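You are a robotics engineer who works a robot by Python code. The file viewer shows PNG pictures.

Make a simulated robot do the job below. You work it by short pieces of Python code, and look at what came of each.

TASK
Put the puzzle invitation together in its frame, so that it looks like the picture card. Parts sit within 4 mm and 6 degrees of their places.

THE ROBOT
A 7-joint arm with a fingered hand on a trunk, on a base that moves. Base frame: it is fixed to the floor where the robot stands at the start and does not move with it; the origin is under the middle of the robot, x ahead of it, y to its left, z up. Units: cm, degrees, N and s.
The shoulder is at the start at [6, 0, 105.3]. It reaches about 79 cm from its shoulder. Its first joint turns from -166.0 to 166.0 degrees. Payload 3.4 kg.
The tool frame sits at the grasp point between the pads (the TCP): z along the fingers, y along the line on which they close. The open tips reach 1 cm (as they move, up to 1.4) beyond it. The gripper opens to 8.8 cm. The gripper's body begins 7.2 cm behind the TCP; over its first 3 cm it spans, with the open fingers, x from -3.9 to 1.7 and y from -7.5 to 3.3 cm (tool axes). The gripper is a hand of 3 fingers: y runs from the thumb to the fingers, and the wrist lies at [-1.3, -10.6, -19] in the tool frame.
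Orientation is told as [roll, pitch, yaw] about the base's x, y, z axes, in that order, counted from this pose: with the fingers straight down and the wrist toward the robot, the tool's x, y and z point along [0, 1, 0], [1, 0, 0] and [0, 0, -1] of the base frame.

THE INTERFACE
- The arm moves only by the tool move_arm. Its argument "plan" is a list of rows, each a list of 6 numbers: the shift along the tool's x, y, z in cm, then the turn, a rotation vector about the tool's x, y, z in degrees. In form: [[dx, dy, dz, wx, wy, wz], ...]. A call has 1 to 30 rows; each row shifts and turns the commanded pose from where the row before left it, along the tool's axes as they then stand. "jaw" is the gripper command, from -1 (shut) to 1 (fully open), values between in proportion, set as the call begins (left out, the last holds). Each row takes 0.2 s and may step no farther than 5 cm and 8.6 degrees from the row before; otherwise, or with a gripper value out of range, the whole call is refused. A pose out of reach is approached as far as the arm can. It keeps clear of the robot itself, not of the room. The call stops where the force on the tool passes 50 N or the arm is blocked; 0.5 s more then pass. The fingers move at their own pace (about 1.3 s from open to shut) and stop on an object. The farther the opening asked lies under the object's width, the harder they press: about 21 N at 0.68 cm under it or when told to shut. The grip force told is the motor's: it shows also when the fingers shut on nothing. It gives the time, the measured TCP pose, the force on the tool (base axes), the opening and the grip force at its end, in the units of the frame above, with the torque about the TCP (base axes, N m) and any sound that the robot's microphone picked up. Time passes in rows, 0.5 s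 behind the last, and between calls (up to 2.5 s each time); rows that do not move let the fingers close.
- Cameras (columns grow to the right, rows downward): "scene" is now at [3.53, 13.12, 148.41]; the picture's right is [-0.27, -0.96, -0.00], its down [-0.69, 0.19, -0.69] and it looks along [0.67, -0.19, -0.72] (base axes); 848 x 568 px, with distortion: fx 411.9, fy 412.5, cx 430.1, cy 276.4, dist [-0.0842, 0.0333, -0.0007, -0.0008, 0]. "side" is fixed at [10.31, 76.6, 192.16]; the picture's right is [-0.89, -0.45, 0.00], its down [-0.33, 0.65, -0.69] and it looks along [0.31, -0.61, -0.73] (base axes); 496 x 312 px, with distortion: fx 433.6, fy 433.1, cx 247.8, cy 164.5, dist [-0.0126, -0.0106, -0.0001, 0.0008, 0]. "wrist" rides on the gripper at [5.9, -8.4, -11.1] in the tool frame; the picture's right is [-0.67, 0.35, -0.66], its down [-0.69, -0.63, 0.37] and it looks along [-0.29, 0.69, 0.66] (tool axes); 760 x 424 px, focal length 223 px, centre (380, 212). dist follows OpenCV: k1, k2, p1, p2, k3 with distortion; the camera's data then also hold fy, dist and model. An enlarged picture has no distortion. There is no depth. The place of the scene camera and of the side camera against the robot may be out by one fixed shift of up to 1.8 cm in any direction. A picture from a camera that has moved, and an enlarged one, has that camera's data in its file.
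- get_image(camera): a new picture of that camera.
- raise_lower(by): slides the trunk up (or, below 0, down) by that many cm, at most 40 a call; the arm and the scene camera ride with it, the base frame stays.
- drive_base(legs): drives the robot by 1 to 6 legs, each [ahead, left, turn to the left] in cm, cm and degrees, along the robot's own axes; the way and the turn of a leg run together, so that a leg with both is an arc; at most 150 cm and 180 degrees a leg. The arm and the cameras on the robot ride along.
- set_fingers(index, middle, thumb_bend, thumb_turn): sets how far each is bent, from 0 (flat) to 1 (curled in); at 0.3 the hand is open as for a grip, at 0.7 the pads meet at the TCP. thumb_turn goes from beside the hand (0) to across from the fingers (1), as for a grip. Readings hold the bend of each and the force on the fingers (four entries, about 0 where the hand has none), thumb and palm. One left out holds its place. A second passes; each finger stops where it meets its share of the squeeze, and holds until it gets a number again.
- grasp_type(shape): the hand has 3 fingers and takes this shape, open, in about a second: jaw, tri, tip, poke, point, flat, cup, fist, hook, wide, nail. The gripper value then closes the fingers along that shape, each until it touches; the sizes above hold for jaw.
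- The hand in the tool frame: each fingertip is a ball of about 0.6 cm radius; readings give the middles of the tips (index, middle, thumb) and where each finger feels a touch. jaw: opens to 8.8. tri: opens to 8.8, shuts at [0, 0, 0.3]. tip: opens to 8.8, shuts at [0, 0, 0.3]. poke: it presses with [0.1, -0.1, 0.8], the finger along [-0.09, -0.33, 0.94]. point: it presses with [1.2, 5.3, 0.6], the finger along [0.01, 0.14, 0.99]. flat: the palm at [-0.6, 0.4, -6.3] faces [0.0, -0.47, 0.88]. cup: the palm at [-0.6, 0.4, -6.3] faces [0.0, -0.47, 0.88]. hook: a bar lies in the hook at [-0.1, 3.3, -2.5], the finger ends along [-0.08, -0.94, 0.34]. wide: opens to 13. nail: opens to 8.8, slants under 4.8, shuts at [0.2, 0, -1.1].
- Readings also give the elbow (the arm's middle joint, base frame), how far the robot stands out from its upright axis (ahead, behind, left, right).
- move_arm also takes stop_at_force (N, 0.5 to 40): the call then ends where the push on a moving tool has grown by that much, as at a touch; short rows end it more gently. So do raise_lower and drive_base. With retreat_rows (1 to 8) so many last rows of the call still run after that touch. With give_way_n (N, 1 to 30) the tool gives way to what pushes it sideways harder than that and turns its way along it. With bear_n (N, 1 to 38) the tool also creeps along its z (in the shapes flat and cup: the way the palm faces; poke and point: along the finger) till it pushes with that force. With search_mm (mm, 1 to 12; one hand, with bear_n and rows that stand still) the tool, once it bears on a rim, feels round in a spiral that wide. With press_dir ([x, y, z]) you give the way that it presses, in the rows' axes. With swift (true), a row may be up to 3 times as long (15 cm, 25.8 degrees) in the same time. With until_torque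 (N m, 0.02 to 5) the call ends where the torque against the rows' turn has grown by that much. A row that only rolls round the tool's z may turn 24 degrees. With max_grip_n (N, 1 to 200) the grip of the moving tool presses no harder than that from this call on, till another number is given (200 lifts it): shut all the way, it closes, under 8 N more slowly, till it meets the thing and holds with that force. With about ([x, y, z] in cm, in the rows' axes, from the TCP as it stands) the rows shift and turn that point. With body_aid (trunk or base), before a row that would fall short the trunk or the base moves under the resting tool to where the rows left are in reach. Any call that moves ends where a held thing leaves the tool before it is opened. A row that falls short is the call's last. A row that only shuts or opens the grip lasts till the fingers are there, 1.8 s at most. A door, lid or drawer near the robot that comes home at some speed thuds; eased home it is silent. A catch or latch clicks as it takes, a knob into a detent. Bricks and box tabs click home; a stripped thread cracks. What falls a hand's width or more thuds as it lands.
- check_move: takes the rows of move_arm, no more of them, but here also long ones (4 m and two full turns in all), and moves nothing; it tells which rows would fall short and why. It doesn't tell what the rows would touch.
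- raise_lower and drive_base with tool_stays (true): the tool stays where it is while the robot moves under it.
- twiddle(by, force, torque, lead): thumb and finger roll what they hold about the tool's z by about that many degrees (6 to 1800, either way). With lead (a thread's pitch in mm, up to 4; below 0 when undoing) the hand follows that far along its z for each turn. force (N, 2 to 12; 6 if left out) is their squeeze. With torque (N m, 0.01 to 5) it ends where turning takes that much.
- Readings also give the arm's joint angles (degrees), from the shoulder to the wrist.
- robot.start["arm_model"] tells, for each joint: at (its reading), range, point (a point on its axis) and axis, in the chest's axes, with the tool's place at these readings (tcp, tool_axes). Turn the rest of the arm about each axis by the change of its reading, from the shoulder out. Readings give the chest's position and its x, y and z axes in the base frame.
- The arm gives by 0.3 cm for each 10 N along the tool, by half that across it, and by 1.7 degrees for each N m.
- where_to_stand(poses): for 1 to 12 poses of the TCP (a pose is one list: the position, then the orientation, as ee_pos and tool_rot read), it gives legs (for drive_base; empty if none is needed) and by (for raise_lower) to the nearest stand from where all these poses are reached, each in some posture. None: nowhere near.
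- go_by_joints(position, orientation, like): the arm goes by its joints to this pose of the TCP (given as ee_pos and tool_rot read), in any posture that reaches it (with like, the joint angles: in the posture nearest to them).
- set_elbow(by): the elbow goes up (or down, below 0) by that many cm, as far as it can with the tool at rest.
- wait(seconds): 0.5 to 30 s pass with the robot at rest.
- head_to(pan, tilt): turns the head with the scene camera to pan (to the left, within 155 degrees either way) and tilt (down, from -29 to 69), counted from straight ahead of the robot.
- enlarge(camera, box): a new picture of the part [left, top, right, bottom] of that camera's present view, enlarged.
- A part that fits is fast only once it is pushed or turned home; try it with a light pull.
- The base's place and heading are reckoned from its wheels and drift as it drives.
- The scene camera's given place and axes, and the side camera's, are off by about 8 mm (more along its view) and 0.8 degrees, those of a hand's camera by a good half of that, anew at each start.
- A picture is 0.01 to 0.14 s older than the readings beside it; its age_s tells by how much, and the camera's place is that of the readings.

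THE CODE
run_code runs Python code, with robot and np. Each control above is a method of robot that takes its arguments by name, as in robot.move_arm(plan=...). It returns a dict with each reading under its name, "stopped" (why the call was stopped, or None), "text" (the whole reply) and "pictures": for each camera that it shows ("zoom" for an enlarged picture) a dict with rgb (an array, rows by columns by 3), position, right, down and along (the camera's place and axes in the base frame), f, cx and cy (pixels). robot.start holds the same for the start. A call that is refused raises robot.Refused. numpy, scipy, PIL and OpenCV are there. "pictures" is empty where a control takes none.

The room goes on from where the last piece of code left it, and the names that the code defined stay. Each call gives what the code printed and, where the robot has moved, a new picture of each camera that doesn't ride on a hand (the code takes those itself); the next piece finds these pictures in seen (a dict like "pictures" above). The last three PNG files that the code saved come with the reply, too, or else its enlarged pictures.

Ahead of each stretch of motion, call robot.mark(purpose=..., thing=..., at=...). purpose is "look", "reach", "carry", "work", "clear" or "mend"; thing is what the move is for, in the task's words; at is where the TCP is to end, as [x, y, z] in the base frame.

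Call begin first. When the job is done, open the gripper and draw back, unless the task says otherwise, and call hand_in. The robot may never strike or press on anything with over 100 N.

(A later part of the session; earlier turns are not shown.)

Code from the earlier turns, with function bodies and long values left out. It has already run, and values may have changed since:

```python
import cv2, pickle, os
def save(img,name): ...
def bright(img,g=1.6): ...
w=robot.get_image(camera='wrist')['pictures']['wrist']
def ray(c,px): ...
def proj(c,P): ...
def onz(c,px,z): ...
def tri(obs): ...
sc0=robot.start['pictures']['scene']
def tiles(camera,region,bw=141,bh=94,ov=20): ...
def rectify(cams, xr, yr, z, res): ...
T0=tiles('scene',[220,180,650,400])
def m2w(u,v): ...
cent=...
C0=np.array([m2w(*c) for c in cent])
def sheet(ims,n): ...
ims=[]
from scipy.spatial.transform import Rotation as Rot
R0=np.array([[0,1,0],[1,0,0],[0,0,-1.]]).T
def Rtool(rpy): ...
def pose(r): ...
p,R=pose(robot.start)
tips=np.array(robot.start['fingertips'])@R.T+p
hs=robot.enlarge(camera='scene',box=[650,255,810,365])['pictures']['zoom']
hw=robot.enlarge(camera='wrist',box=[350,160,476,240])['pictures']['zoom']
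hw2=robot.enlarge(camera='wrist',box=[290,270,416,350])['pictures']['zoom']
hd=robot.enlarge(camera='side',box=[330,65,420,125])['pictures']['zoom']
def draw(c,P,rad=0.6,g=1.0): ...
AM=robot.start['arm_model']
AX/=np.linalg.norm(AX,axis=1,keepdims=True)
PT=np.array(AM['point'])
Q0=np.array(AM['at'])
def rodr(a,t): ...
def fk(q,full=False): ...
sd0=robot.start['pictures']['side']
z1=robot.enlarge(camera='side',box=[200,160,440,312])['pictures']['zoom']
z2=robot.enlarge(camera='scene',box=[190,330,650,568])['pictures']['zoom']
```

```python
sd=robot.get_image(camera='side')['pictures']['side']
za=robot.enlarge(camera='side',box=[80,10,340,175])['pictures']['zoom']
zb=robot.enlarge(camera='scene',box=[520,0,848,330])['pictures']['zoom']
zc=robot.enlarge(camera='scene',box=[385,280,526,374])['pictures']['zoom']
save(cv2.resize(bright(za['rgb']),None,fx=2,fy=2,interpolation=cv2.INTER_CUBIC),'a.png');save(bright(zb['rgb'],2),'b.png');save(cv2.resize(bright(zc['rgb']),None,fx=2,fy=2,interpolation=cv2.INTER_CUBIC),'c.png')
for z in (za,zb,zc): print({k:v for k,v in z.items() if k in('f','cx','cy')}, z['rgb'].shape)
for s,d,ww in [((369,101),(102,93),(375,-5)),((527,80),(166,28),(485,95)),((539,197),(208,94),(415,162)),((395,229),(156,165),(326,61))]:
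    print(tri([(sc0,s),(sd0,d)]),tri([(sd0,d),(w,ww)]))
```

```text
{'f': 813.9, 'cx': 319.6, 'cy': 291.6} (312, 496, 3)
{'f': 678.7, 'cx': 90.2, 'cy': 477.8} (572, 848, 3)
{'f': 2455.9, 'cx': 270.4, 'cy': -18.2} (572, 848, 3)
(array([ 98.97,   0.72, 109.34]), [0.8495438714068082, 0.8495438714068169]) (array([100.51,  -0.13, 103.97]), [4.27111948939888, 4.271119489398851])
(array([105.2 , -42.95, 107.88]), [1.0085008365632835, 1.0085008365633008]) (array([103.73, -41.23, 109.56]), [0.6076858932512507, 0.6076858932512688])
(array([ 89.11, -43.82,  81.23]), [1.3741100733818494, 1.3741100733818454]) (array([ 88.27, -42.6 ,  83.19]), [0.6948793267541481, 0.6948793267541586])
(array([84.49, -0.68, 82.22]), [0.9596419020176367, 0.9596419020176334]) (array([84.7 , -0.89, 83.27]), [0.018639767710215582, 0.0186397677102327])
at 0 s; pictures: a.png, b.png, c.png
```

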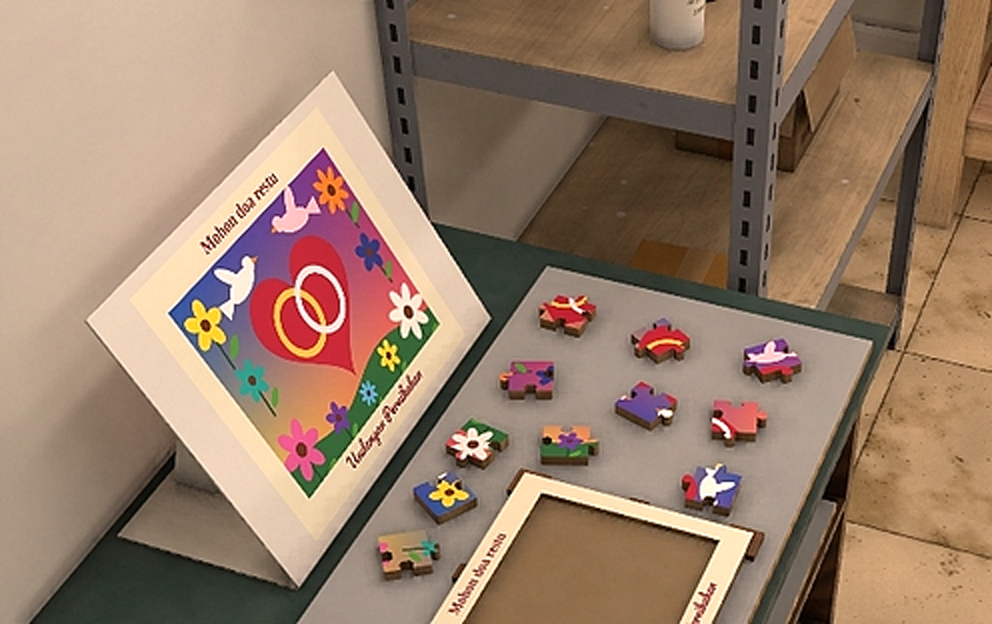

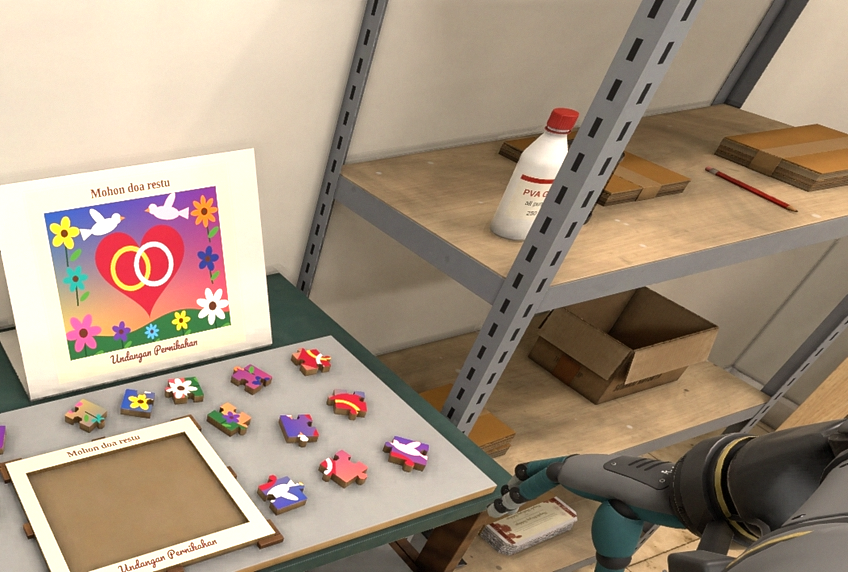

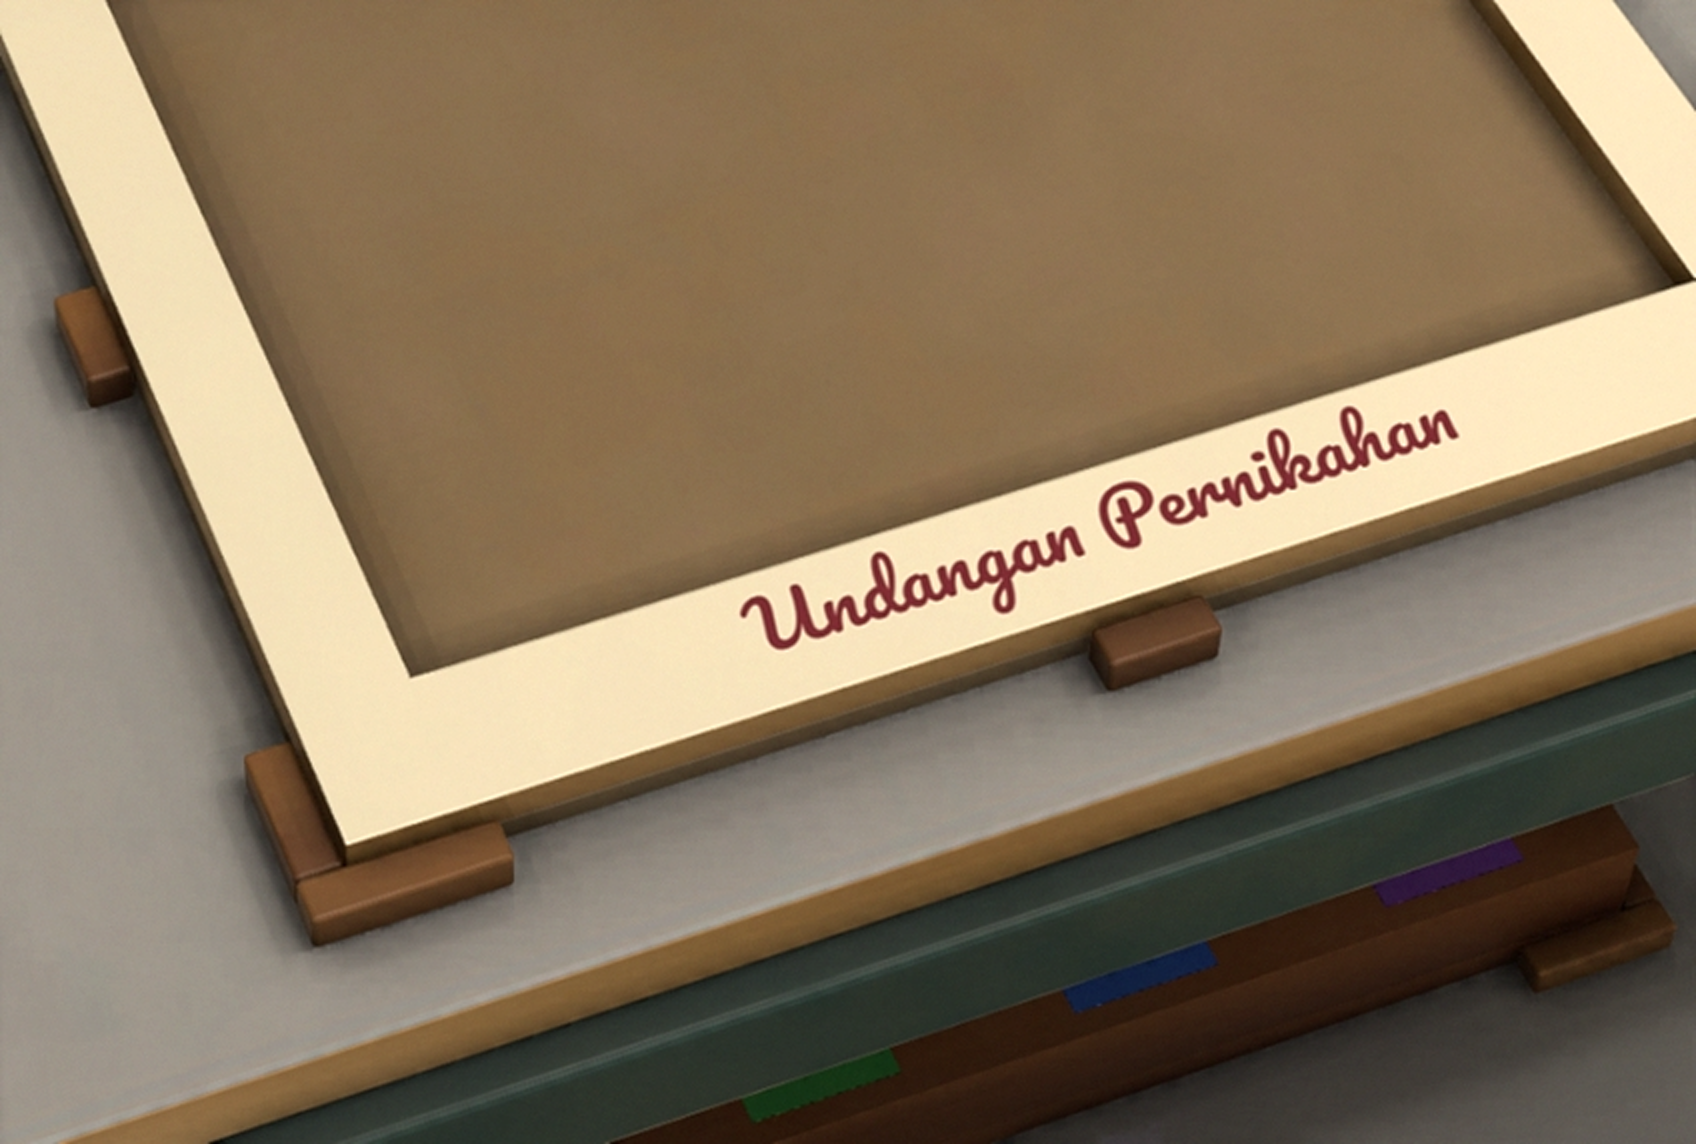

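```python
SLOT={10:(0,0),17:(0,1),15:(0,2),19:(0,3),3:(0,4),5:(1,0),16:(1,1),8:(1,2),6:(1,3),12:(1,4),9:(2,0),1:(2,1),13:(2,2),18:(2,3),4:(2,4),2:(3,0),14:(3,1),7:(3,2),0:(3,3),11:(3,4)}
TH0={0:-94.5,1:-149.5,2:-24.4,3:-105,4:28,5:96,6:133.5,7:21,8:160,9:-142,10:62,11:84,12:27,13:-89,14:-65,15:78,16:-117,17:-172,18:22,19:-40}
# sides U,L,D,R
SIDES={0:'SSFT',1:'STTS',2:'TFFT',3:'FTSF',4:'TTSF',5:'TFST',6:'SSTT',7:'TSFT',8:'TSST',9:'TFSS',10:'FFSS',11:'TSFF',12:'TSSF',13:'TTSS',14:'SSFT',15:'FTSS',16:'SSTT',17:'FTTS',18:'STTS',19:'FTTS'}
AT={v:k for k,v in SLOT.items()}
for (r_,c_),k in AT.items():
    if c_<4: assert {SIDES[k][3],SIDES[AT[r_,c_+1]][1]}=={'S','T'},(k,'R')
    if r_<3: assert {SIDES[k][2],SIDES[AT[r_+1,c_]][0]}=={'S','T'},(k,'D')
def wrap(a): return (a+180)%360-180
def u2(a): a=np.radians(a);return np.array([np.cos(a),np.sin(a)])
Cw=C0+[1.75,-1.25];FC=np.array([58.83,-8.85]);FY=5.0
def slotxy(k):
    r_,c_=SLOT[k];return FC+u2(FY)*(1.5-r_)*4.37+u2(FY+90)*(2-c_)*4.54
def wristinfo(xy,psi,sh):
    wv=xy-10.6*u2(psi)-1.3*u2(psi+90)-sh
    return np.linalg.norm(wv),wrap(psi-np.degrees(np.arctan2(wv[1],wv[0])))
def opts(sh):
    out={}
    for k in range(20):
        o=[]
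        for j in range(4):
            f,t=SIDES[k][j],SIDES[k][(j+2)%4]
            typ={'F':0,'S':0.3,'T':0.6}[f]+(2.5 if (f=='T' and t=='S') else 0)
            a=wristinfo(Cw[k],TH0[k]+90*j,sh);b=wristinfo(slotxy(k),FY+90*j,sh)
            c=typ
            for d,ang in (a,b):
                c+=max(0,d-53.5)**2*0.5+max(0,30-d)**2*0.1+max(0,abs(ang)-100)**2*0.001
            c+=abs(a[1]-b[1])*0.002
            o.append((round(c,1),'ULDR'[j],f+t,round(a[0]),round(a[1]),round(b[0]),round(b[1])))
        out[k]=sorted(o)
    return out
for sx in (19,21,22):
    print(sx,[(sy,round(sum(v[0][0] for v in opts(np.array([sx-0.0875*(sy+9),sy])).values()),1)) for sy in range(-24,6,3)])
for k,v in opts(np.array([22.5,-15])).items(): print(k,SLOT[k],v[:3])
```

```text
19 [(-24, np.float64(119.8)), (-21, np.float64(86.0)), (-18, np.float64(64.9)), (-15, np.float64(51.3)), (-12, np.float64(50.0)), (-9, np.float64(60.5)), (-6, np.float64(79.7)), (-3, np.float64(109.4)), (0, np.float64(154.9)), (3, np.float64(217.2))]
21 [(-24, np.float64(95.0)), (-21, np.float64(68.6)), (-18, np.float64(50.9)), (-15, np.float64(38.9)), (-12, np.float64(37.3)), (-9, np.float64(47.6)), (-6, np.float64(63.4)), (-3, np.float64(85.2)), (0, np.float64(119.2)), (3, np.float64(161.0))]
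22 [(-24, np.float64(86.4)), (-21, np.float64(62.3)), (-18, np.float64(46.8)), (-15, np.float64(33.6)), (-12, np.float64(33.3)), (-9, np.float64(43.1)), (-6, np.float64(57.5)), (-3, np.float64(77.0)), (0, np.float64(103.0)), (3, np.float64(138.7))]
0 (3, 3) [(np.float64(6.5), 'L', 'ST', 57, -63, 34, 111), (np.float64(10.2), 'D', 'FS', 56, 43, 41, -180), (np.float64(160.9), 'R', 'TS', 71, 132, 30, -107)]
1 (2, 1) [(np.float64(8.2), 'D', 'TS', 54, -9, 46, 169), (np.float64(66.7), 'R', 'ST', 65, 91, 38, -119), (np.float64(74.6), 'L', 'TS', 65, -108, 36, 95)]
2 (3, 0) [(np.float64(0.1), 'L', 'FT', 49, 41, 32, 87), (np.float64(6.6), 'U', 'TF', 51, -67, 22, -29), (np.float64(65.2), 'D', 'FT', 64, 130, 43, 162)]
3 (0, 4) [(np.float64(1.0), 'L', 'TF', 48, -44, 48, 111), (np.float64(6.6), 'D', 'SF', 52, 63, 54, -175), (np.float64(42.8), 'U', 'FS', 63, -136, 34, 13)]
4 (2, 4) [(np.float64(2.7), 'L', 'TF', 55, 84, 40, 115), (np.float64(5.6), 'U', 'TS', 46, -20, 25, 17), (np.float64(16.4), 'R', 'FT', 59, -117, 34, -98)]
5 (1, 0) [(np.float64(1.2), 'R', 'TF', 38, -31, 44, -121), (np.float64(3.3), 'U', 'TS', 46, 77, 30, -21), (np.float64(5.8), 'D', 'ST', 53, -127, 51, 165)]
6 (1, 3) [(np.float64(0.7), 'U', 'ST', 47, 103, 28, 6), (np.float64(3.3), 'R', 'TS', 34, 2, 39, -103), (np.float64(8.0), 'L', 'ST', 55, 179, 42, 107)]
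7 (3, 2) [(np.float64(0.4), 'L', 'ST', 46, 65, 32, 104), (np.float64(9.4), 'R', 'TS', 57, -136, 32, -115), (np.float64(11.4), 'U', 'TF', 42, -44, 20, -5)]
8 (1, 2) [(np.float64(3.7), 'R', 'TS', 29, 33, 40, -110), (np.float64(4.2), 'U', 'TS', 44, 124, 28, -3), (np.float64(5.0), 'L', 'ST', 47, -164, 41, 101)]
9 (2, 0) [(np.float64(0.3), 'L', 'FS', 48, -70, 36, 88), (np.float64(4.6), 'D', 'ST', 46, 38, 47, 164), (np.float64(29.9), 'R', 'SF', 61, 128, 40, -124)]
10 (0, 0) [(np.float64(0.2), 'U', 'FS', 51, 74, 34, -18), (np.float64(0.8), 'R', 'SF', 44, -33, 48, -118), (np.float64(21.2), 'D', 'SF', 59, -128, 56, 166)]
11 (3, 4) [(np.float64(0.3), 'R', 'FS', 45, 4, 29, -99), (np.float64(6.5), 'D', 'FT', 55, -99, 41, -173), (np.float64(20.1), 'U', 'TF', 58, 103, 21, 21)]
12 (1, 4) [(np.float64(0.1), 'R', 'FS', 49, -52, 38, -97), (np.float64(3.2), 'U', 'TS', 52, 55, 29, 15), (np.float64(68.7), 'D', 'ST', 65, -142, 50, -174)]
13 (2, 2) [(np.float64(4.6), 'L', 'TS', 55, 35, 37, 102), (np.float64(16.8), 'U', 'TS', 58, -70, 24, -4), (np.float64(146.4), 'D', 'ST', 70, 126, 45, 175)]
14 (3, 1) [(np.float64(0.4), 'L', 'ST', 42, 49, 32, 96), (np.float64(9.4), 'U', 'SF', 42, -62, 21, -18), (np.float64(10.5), 'R', 'TS', 56, -149, 34, -122)]
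15 (0, 2) [(np.float64(0.4), 'U', 'FS', 52, 114, 33, -3), (np.float64(0.6), 'R', 'ST', 37, 19, 44, -108), (np.float64(6.7), 'D', 'SF', 45, -90, 54, 175)]
16 (1, 1) [(np.float64(0.5), 'L', 'ST', 44, 9, 40, 94), (np.float64(0.6), 'U', 'ST', 53, -96, 29, -12), (np.float64(17.2), 'D', 'TS', 58, 106, 50, 170)]
17 (0, 1) [(np.float64(1.9), 'R', 'ST', 41, 131, 46, -113), (np.float64(3.5), 'L', 'TS', 29, -79, 45, 94), (np.float64(3.9), 'U', 'FT', 43, -160, 33, -11)]
18 (2, 3) [(np.float64(0.4), 'R', 'ST', 32, -45, 34, -105), (np.float64(3.9), 'U', 'ST', 37, 70, 24, 7), (np.float64(5.8), 'L', 'TS', 50, 150, 38, 109)]
19 (0, 3) [(np.float64(0.0), 'U', 'FT', 36, 5, 33, 5), (np.float64(0.3), 'R', 'ST', 46, -101, 43, -102), (np.float64(3.2), 'L', 'TS', 50, 105, 46, 105)]
at 0 s; pictures: none, as the robot has not moved
```

```python
def tiles(camera,region,bw=None,bh=None,ov=None):
    d={'scene':(141,94,20),'side':(83,52,12),'wrist':(190,106,20)}[camera]
    bw=bw or d[0];bh=bh or d[1];ov=ov or d[2]
    l,t,r,b=region;out=[]
    nx=max(1,int(np.ceil((r-l-ov)/(bw-ov))));ny=max(1,int(np.ceil((b-t-ov)/(bh-ov))))
    for x in np.linspace(l,r-bw,nx):
        for y in np.linspace(t,b-bh,ny):
            out.append(robot.enlarge(camera=camera,box=[int(x),int(y),int(x)+bw,int(y)+bh])['pictures']['zoom'])
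    return out
TD0=tiles('side',[115,80,300,290])
TW0=tiles('wrist',[110,0,440,230],127,71,15)
pickle.dump((T0,TD0,TW0,robot.start),open('start_data.pkl','wb'))
def unz(z,px,base): return px
print('post',tri([(zb,(497,300)),(za,(735/2,135/2))]), tri([(zb,(338,180)),(za,(412/2,50/2))]))
Ma=rectify(TD0,(38,84),(-54,42),85.8,0.06);Mb=rectify(TW0,(38,84),(-54,42),85.8,0.06)
save(bright(Ma),'a.png');save(bright(Mb),'b.png')
```

```text
post (array([ 71.5 , -67.99,  96.03]), [0.9964532281900824, 0.9964532281900634]) (array([109.52, -63.21,  98.93]), [1.1456863255779552, 1.1456863255779721])
at 0 s; pictures: a.png, b.png
```

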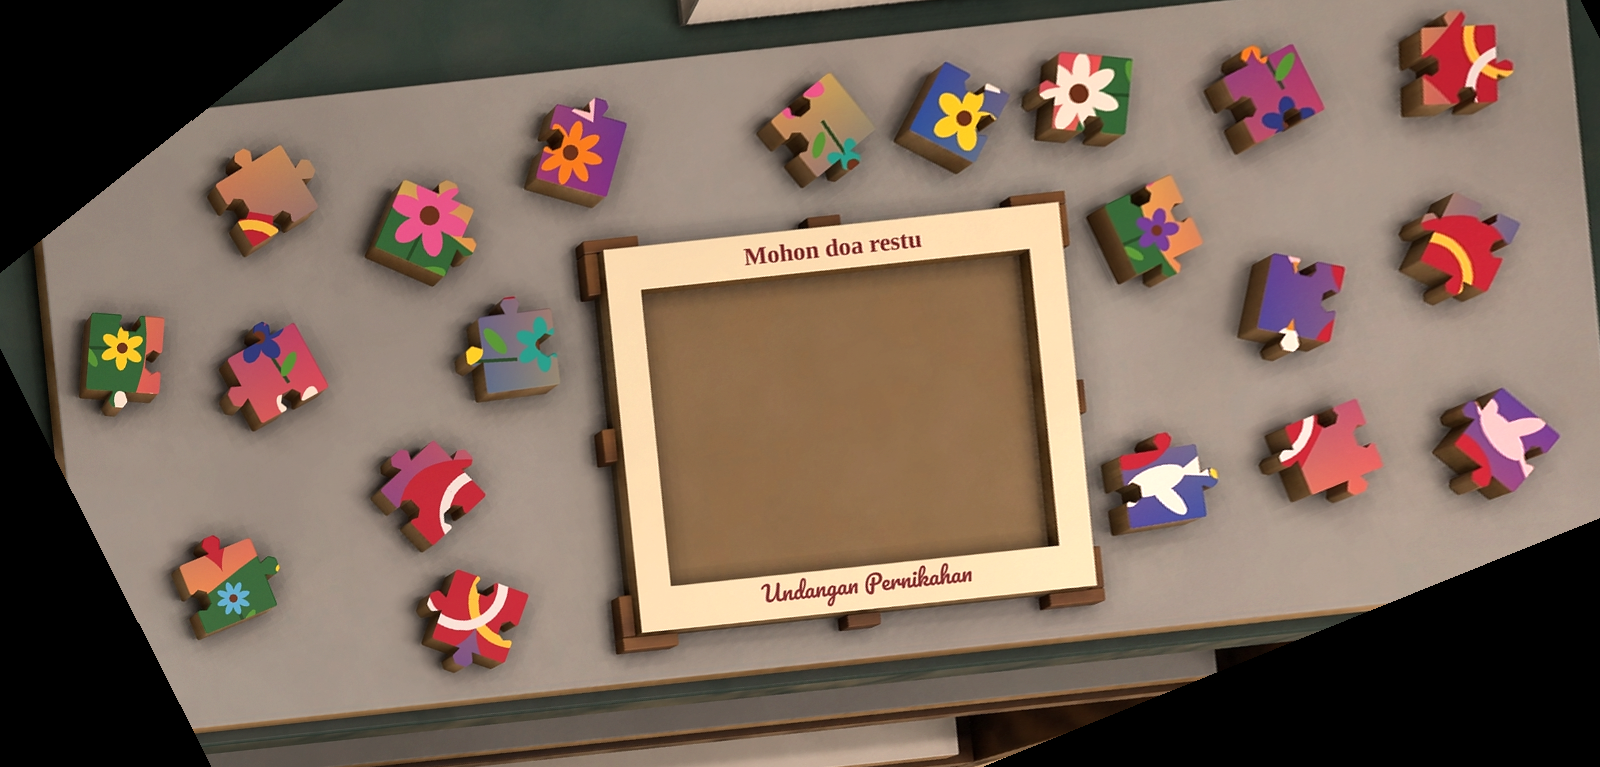

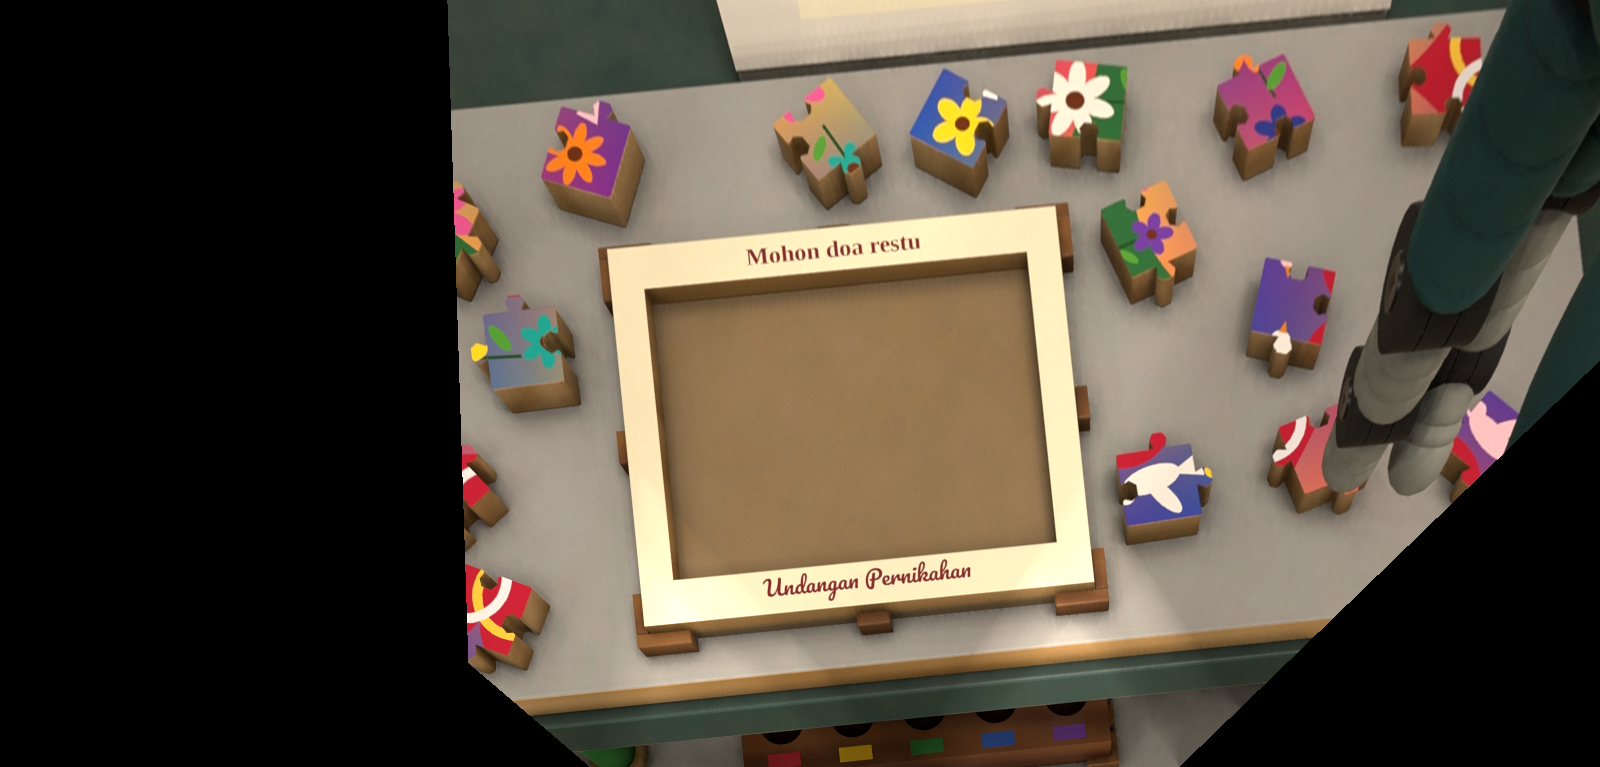

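```python
robot.mark(purpose='reach',thing='puzzle piece with the yellow flower (top left corner)',at=[76.5,-15.3,85.8])
r=robot.drive_base(legs=[[14.6,-22.2,5.2]])
print(r['text'])
```

```text
time: 2.1
ee_pos: [43.12, -48.44, 109.7]
tool_rot: [0.0, 0.1, 4.7]
force: [-0.3, 0.2, -0.9]
ft_torque: [0.04, -0.03, 0.0]
width: 8.73
grip_force: 0.1
shape: jaw
bend: [0.3, 0.3, 0.3, 0.97]
finger forces: [0.0, 0.0, 0.1, 0.1, 0.1, 0.1]
fingertips: [[0.57, 4.93, 0.16], [-0.9, 5.0, 0.28], [-0.02, -4.97, 0.18]]
joint angles: [46.8, -7.2, -25.1, 108.2, 34.3, 69.3, -81.9]
elbow: [20.28, -21.76, 131.51]
trunk travel left (down, up): [-52.6, 6.4]
robot x, y, heading: [15.72, -21.11, 4.6]
stands out: [31.6, 27.9, 27.2, 34.3]
chest position: [15.43, -21.6, 105.26]
chest axes: [[0.9967, 0.0813, 0.0007], [-0.0813, 0.9967, 0.0], [-0.0007, -0.0001, 1.0]]
head pan, tilt: [-15.7, 46.1]
at 2 s; pictures: scene, side
```

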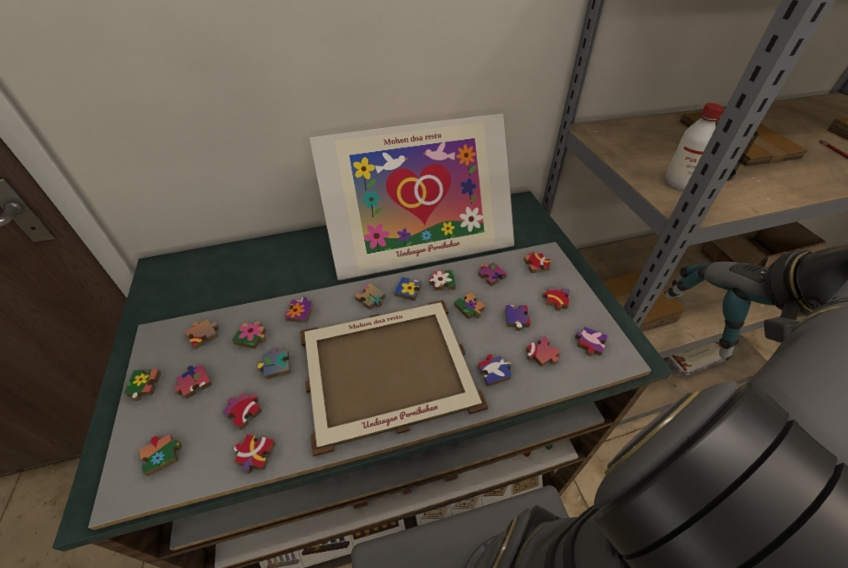

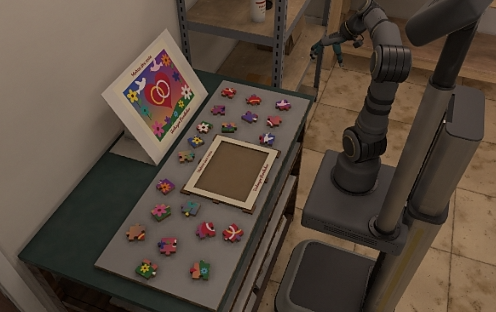

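```python
r1=r;sc1=seen['scene']
print({k:v for k,v in sc1.items() if k!='rgb'})
T1=tiles('scene',[115,240,615,485])
w1=robot.get_image(camera='wrist')['pictures']['wrist']
print({k:v for k,v in w1.items() if k!='rgb'})
print(proj(w1,np.c_[Cw,np.full(20,85.8)]))
save(w1['rgb'],'b.png')
save(bright(rectify(T1,(38,84),(-54,42),85.8,0.06)),'a.png')
```

```text
{'position': array([ 18.08,  -8.11, 148.41]), 'right': array([-0.19, -0.98, -0.  ]), 'down': array([-0.71,  0.14, -0.69]), 'along': array([ 0.68, -0.13, -0.72]), 'f': 411.9, 'cx': 430.1, 'cy': 276.4, 'fy': 412.5, 'dist': array([-0.08,  0.03, -0.  , -0.  ,  0.  ]), 'model': 'radial', 'age_s': 0.066}
{'position': array([ 34.24, -43.11, 120.67]), 'right': array([ 0.4 , -0.64,  0.66]), 'down': array([-0.57, -0.73, -0.37]), 'along': array([ 0.72, -0.23, -0.66]), 'f': 222.6, 'cx': 380.0, 'cy': 212.0, 'age_s': 0.08}
[[-130.64 -298.41]
 [  54.56 -166.28]
 [  91.35 -109.96]
 [ 169.44  -44.87]
 [ -66.61 -218.92]
 [  59.9   -92.91]
 [ -93.2  -171.09]
 [-383.28 -381.51]
 [-216.08 -191.36]
 [ 235.89   26.49]
 [ 267.62   60.99]
 [ 296.88   91.08]
 [ 328.33  130.51]
 [ 362.96  164.17]
 [ 283.29  113.23]
 [ 300.27  155.86]
 [ 341.02  184.84]
 [ 215.43  142.01]
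 [ 274.06  184.75]
 [ 316.73  225.56]]
at 2 s; pictures: b.png, a.png
```

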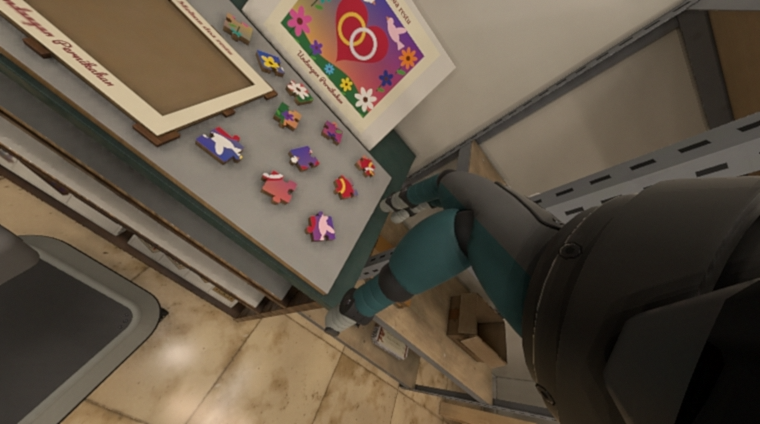

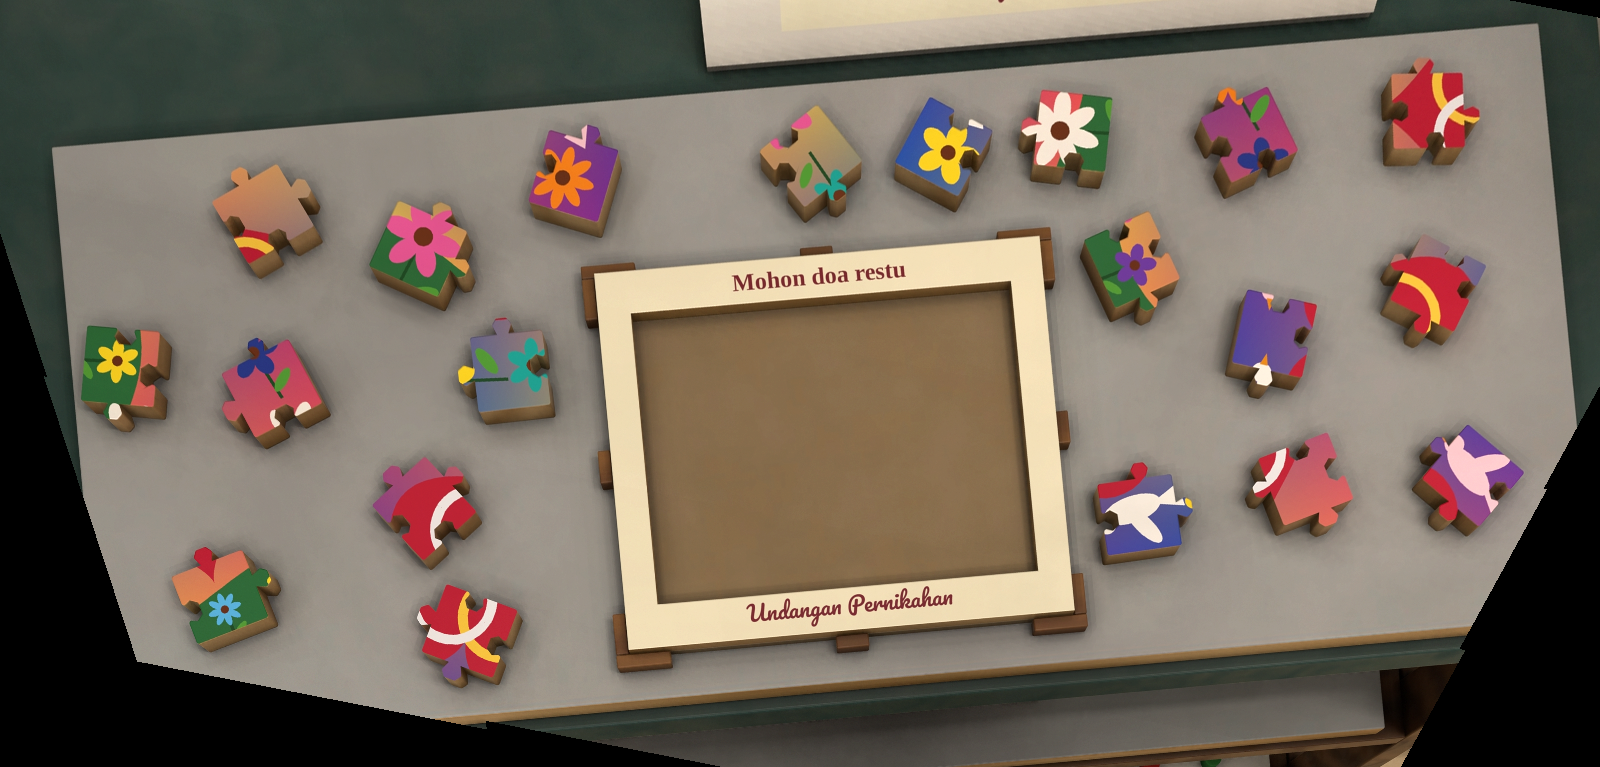

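```python
TW1=tiles('wrist',[10,0,390,255],127,71,15)
pickle.dump((T1,TW1,r1),open('st1_data.pkl','wb'))
def rect_local(cams,c,th,z,half=3.6,res=0.01):
    n=int(round(2*half/res));g=half-(np.arange(n)+0.5)*res
    U,V=np.meshgrid(g,g,indexing='ij')
    xy=c+U[...,None]*u2(th)+V[...,None]*u2(th+90)
    P=np.concatenate([xy,np.full(U.shape+(1,),z)],-1)
    return sample_mosaic(cams,P)
def sample_mosaic(cams,P):
    acc=np.zeros(P.shape[:-1]+(3,));ws=np.zeros(P.shape[:-1])
    cor=P[[0,0,-1,-1],[0,-1,0,-1]]
    for c in cams:
        h,wd=c['rgb'].shape[:2];pc=proj(c,cor)
        if (((cor-c['position'])@c['along'])>0).all() and (pc[:,0].max()<0 or pc[:,1].max()<0 or pc[:,0].min()>wd or pc[:,1].min()>h): continue
        p=proj(c,P).astype(np.float32)
        wgt=np.clip(np.minimum(np.minimum(p[...,0],wd-1-p[...,0]),np.minimum(p[...,1],h-1-p[...,1])),0,60)
        wgt=wgt*(((P-c['position'])@c['along'])>0)
        im=cv2.remap(c['rgb'],p[...,0],p[...,1],cv2.INTER_CUBIC)
        acc+=im*wgt[...,None];ws+=wgt
    return (acc/np.maximum(ws,1e-6)[...,None]).astype(np.uint8)
ims=[bright(rect_local(T1,C0[k]+[0.2,-0.25],TH0[k],85.8,3.6,0.0125)) for k in (17,15,19,16,8,6)]
save(sheet(ims,3),'a.png')
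ims=[bright(rect_local(TW1,Cw[k],TH0[k],85.8,3.6,0.0125),1.3) for k in (17,15,19,16,18,14)]
save(sheet(ims,3),'b.png')
```

```text
at 2 s; pictures: a.png, b.png
```

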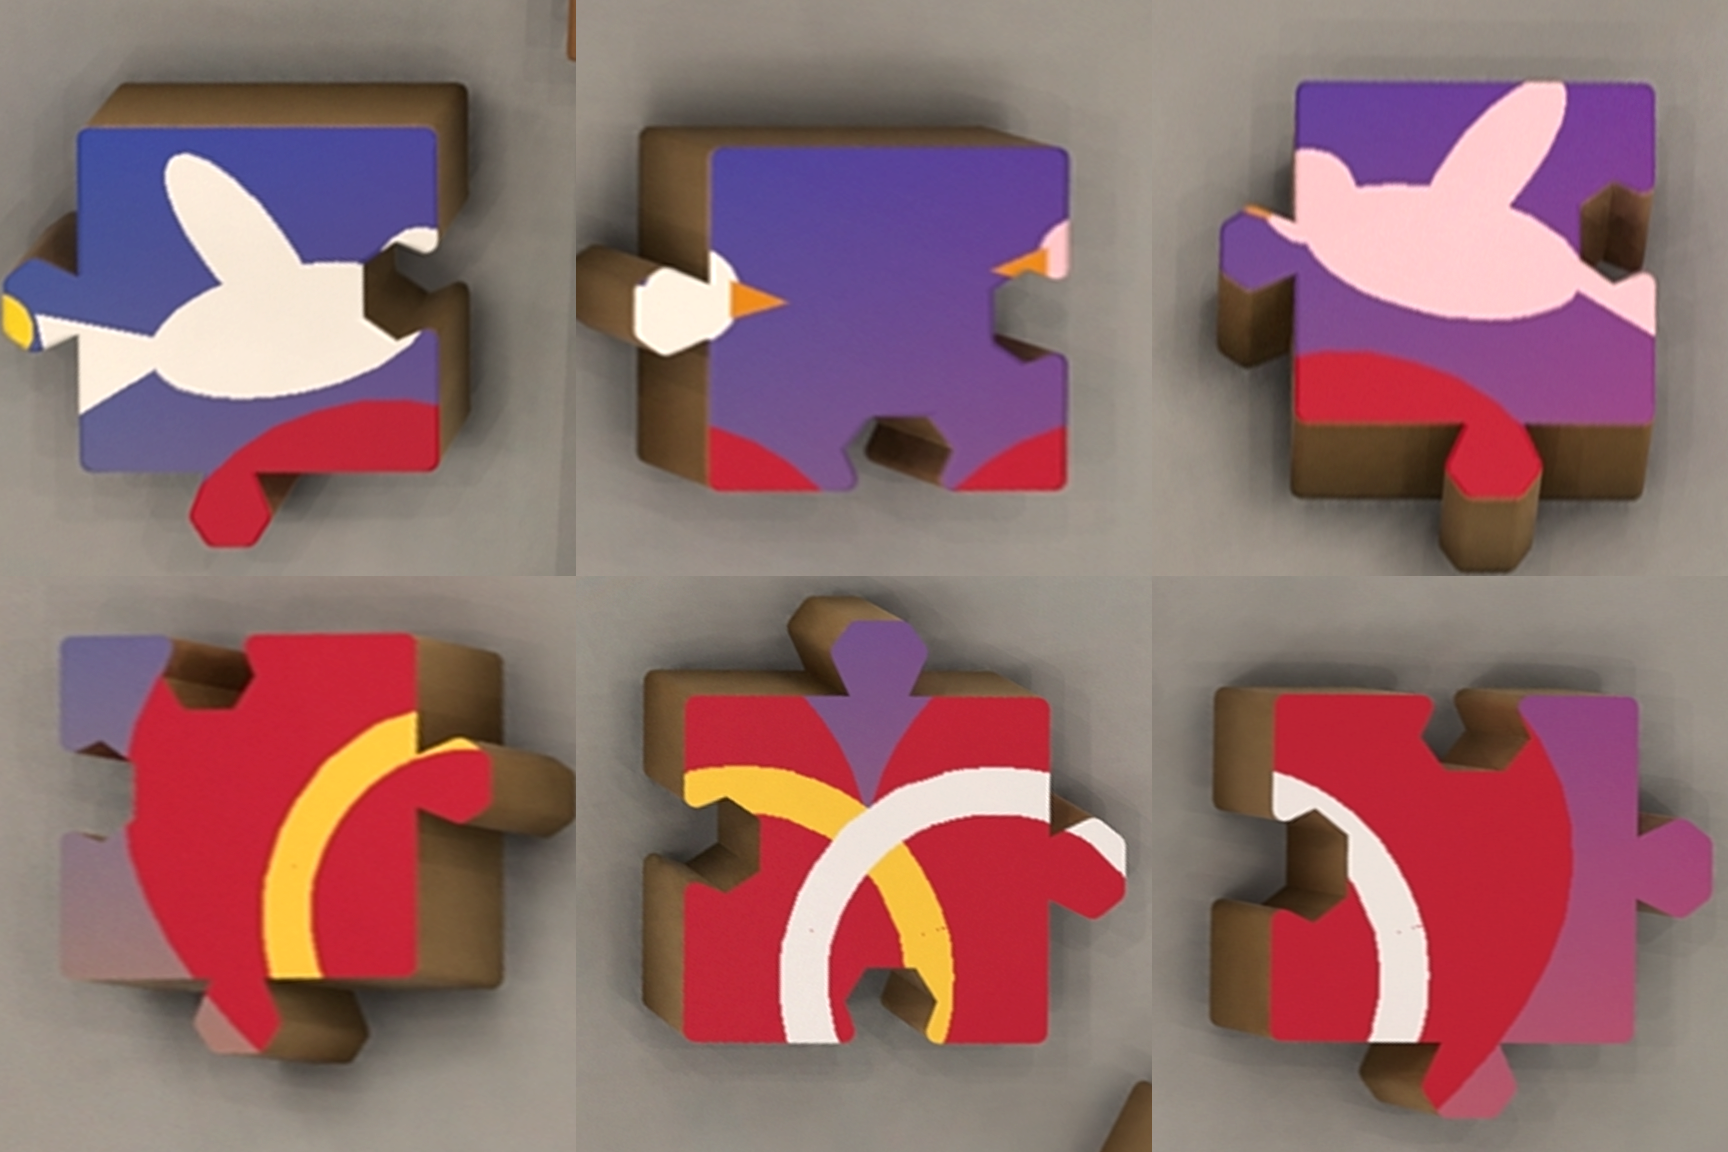

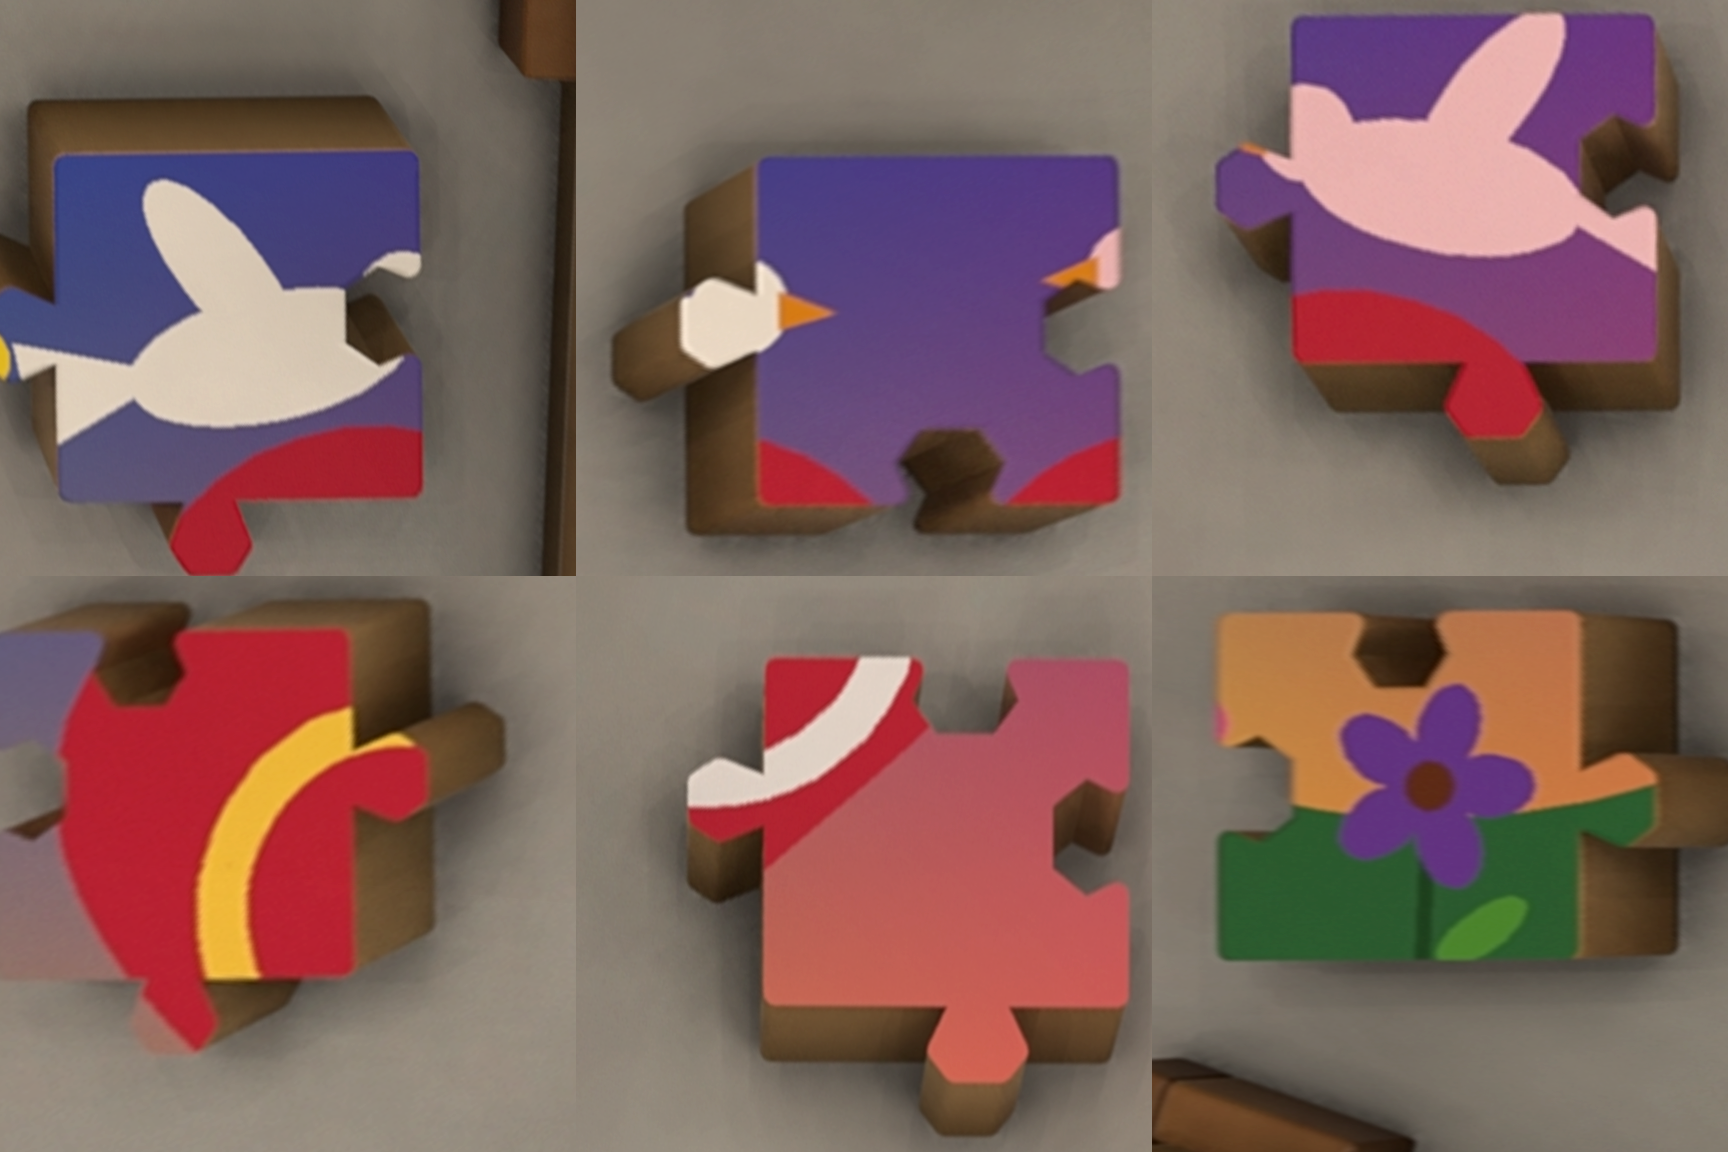

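```python
lib=r'''
import numpy as np, cv2
from scipy.ndimage import gaussian_filter1d
from scipy.spatial.transform import Rotation as Rot
from scipy.optimize import least_squares
def rot2(a):
    a=np.radians(a);c,s=np.cos(a),np.sin(a);return np.array([[c,-s],[s,c]])
# piece coords: u up, v left. side j outward normal = rot(90j)*(1,0); tangent = rot(90j+90)
def outline(sides,H,W,tp):
    pts=[]
    for j in range(4):
        n=rot2(90*j)[:,0];t=rot2(90*j)[:,1];d=(H if j%2==0 else W)/2;l=(W if j%2==0 else H)/2
        pts.append(n*d-t*l)
        if sides[j]!='F':
            s0,a,b,e,d1,L=tp[j];g=1 if sides[j]=='T' else -1
            for s,o in((-a,0),(-b,d1),(-e,L),(e,L),(b,d1),(a,0)): pts.append(n*(d+g*o)+t*(s0+s))
    return np.array(pts)
def samples(poly,sp=0.08,skip=0.1):
    P=[];N=[];I=[]
    for i in range(len(poly)):
        a,b=poly[i],poly[(i+1)%len(poly)];L=np.linalg.norm(b-a);t=(b-a)/L
        sk=skip*(1.7 if L>0.9 else 1)
        n=max(2,int((L-2*sk)/sp)+1)
        for s in np.linspace(sk,L-sk,n): P.append(a+t*s);N.append([t[1],-t[0]]);I.append(i)
    return np.array(P),np.array(N),np.array(I)
class View:
    def __init__(s,tl,kind,rd=None):
        s.tiles=tl;s.kind=kind;s.rd=rd;c=tl[0]
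        s.p0=np.array(c['position'],float);M=np.array([c['right'],c['down'],c['along']],float).T
        U,_,Vt=np.linalg.svd(M);s.R0=U@Vt;s.p=s.p0.copy();s.R=s.R0.copy()
    def norm(s,P):
        q=(P-s.p)@s.R;return q[...,:2]/np.maximum(q[...,2:],1e-3)
    def sample(s,P,interp=cv2.INTER_LINEAR):
        n=s.norm(P);sh=n.shape[:-1];n=n.reshape(-1,2);out=np.zeros((len(n),3),np.float32);best=np.zeros(len(n))
        for c in s.tiles:
            h,w=c['rgb'].shape[:2];u=n[:,0]*c['f']+c['cx']-PIXOFF;v=n[:,1]*c['f']+c['cy']-PIXOFF
            m=np.minimum(np.minimum(u,w-1-u),np.minimum(v,h-1-v));wt=np.clip(m,0,40)*(c['f']/1000)**3;i=np.nonzero(wt>0)[0]
            if len(i)==0: continue
            pad=(-len(i))%1024
            uu=np.r_[u[i],np.zeros(pad)].astype(np.float32).reshape(-1,1024);vv=np.r_[v[i],np.zeros(pad)].astype(np.float32).reshape(-1,1024)
            val=cv2.remap(c['rgb'].astype(np.float32),uu,vv,interp).reshape(-1,3)[:len(i)]
            out[i]+=val*wt[i,None];best[i]+=wt[i]
        out/=np.maximum(best,1e-9)[:,None]
        return out.reshape(sh+(3,)),(best>0).reshape(sh)
PIXOFF=0.0
def T_plane(x,y,th,z):
    T=np.eye(4);T[:2,:2]=rot2(th);T[:3,3]=[x,y,z];return T
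def to3(T,p2): return p2@T[:3,:2].T+T[:3,3]
def rectT(v,T,half=3.6,res=0.0125,halfv=None):
    halfv=halfv or half
    g=half-(np.arange(int(round(2*half/res)))+0.5)*res;h=halfv-(np.arange(int(round(2*halfv/res)))+0.5)*res
    U,V=np.meshgrid(g,h,indexing='ij');return v.sample(to3(T,np.stack([U,V],-1)))[0]
def hit(p,R,n,T):
    d=np.c_[n,np.ones(len(n))]@R.T@T[:3,:3];o=(p-T[:3,3])@T[:3,:3]
    return o[:2]+d[:,:2]*(-o[2]/d[:,2:])
def edges(v,T,P,N,rng=0.12,step=0.01,sig=0.02,prior=0.7):
    m=int(rng/step)+6;t=np.arange(-m,m+1)*step;Tn=np.c_[-N[:,1],N[:,0]]
    G=P[:,None,None]+N[:,None,None]*t[None,:,None,None]+Tn[:,None,None]*np.array([-0.025,0,0.025])[None,None,:,None]
    C,ok=v.sample(to3(T,G));C=C.mean(2);ok=ok.all((1,2))
    D=np.linalg.norm(gaussian_filter1d(C,sig/step,axis=1,order=1),axis=2)*(sig/step)*2.5
    S=D*np.exp(-0.5*(t/(rng*prior))**2);S[:,:5]=0;S[:,-5:]=0
    S[:,1:-1]*=(D[:,1:-1]>=D[:,:-2])&(D[:,1:-1]>=D[:,2:])
    i=np.clip(S.argmax(1),1,len(t)-2);a=np.arange(len(P));y0,y1,y2=D[a,i-1],D[a,i],D[a,i+1]
    off=t[i]+step*np.clip(0.5*(y0-y2)/np.minimum(y0-2*y1+y2,-1e-6),-1,1)
    st=y1*ok*(S[a,i]>0)
    return off,st,v.norm(to3(T,P+N*off[:,None]))
def drawpoly(im,poly,half=3.6,res=0.0125,col=(0,255,0),halfv=None):
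    halfv=halfv or half
    q=np.c_[(halfv-poly[:,1])/res-0.5,(half-poly[:,0])/res-0.5]
    cv2.polylines(im,[np.round(q*16).astype(np.int32)],True,col,1,cv2.LINE_AA,4);return im
'''
open('lib1.py','w').write(lib);exec(lib)
V={'s0':View(T0,'scene'),'s1':View(T1,'scene'),'d0':View(TD0,'side'),'w0':View(TW0,'wrist',robot.start),'w1':View(TW1,'wrist',r1)}
H,Wd=4.30,4.48
DT={'T':[0,0.37,0.55,0.29,0.55,0.95],'S':[0,0.46,0.62,0.33,0.55,0.95],'F':[0]*6}
TP={k:np.array([DT[s] for s in SIDES[k]],float) for k in range(20)}
from scipy.ndimage import map_coordinates, gaussian_filter
def coarse(v,k,x,y,th,z,sr=0.4,ar=4,fit_tabs=True):
    res=0.02;half=4.2;im=rectT(v,T_plane(x,y,th,z),half,res)
    gu=-gaussian_filter(im,(1.8,1.8,0),order=(1,0,0));gv=-gaussian_filter(im,(1.8,1.8,0),order=(0,1,0))
    def score(P,N):
        i=np.clip(np.round((half-P[...,0])/res-0.5).astype(int),0,419);j=np.clip(np.round((half-P[...,1])/res-0.5).astype(int),0,419)
        return np.sqrt(np.linalg.norm(gu[i,j]*N[...,:1]+gv[i,j]*N[...,1:],axis=-1)).sum(-1)
    P,N,I=samples(outline('FFFF' if fit_tabs else SIDES[k],H,Wd,TP[k]))
    best=(-1,)
    g=np.arange(-sr,sr+1e-6,0.03);D=np.stack(np.meshgrid(g,g),-1).reshape(-1,2)
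    for a in np.arange(-ar,ar+.1,0.5):
        s=score(P@rot2(a).T+D[:,None],N@rot2(a).T);i=s.argmax()
        if s[i]>best[0]: best=(s[i],a,D[i])
    _,a,d=best
    if fit_tabs:
        for j in range(4):
            if SIDES[k][j]=='F': continue
            bs=[]
            for s0 in np.arange(-0.6,0.6,0.02):
              for db in (-0.06,0,0.06):
                tp=TP[k].copy();tp[j]=np.array(DT[SIDES[k][j]])+[s0,db*0.7,db,db*0.5,0,0];sd_=''.join(SIDES[k][i] if i==j else 'F' for i in range(4))
                P,N,I=samples(outline(sd_,H,Wd,tp),0.05,0.05);m=(I>j)&(I<j+6)
                bs.append((score(P[m]@rot2(a).T+d,N[m]@rot2(a).T)/m.sum(),tp[j]))
            TP[k][j]=max(bs,key=lambda b:b[0])[1]
    xy=np.array([x,y])+rot2(th)@d
    return [xy[0],xy[1],th+a]
PV={'s1':{}}
ims=[]
for k in range(20):
    PV['s1'][k]=coarse(V['s1'],k,*(C0[k]+[0.3,-0.2]),TH0[k],85.8,0.55)
    ims.append(drawpoly(bright(rectT(V['s1'],T_plane(*PV['s1'][k],85.8),3.5,0.02)).copy(),outline(SIDES[k],H,Wd,TP[k]),3.5,0.02))
save(sheet([ims[AT[r_,c_]] for r_ in range(4) for c_ in range(5)],5),'a.png')
```

```text
at 2 s; pictures: a.png
```

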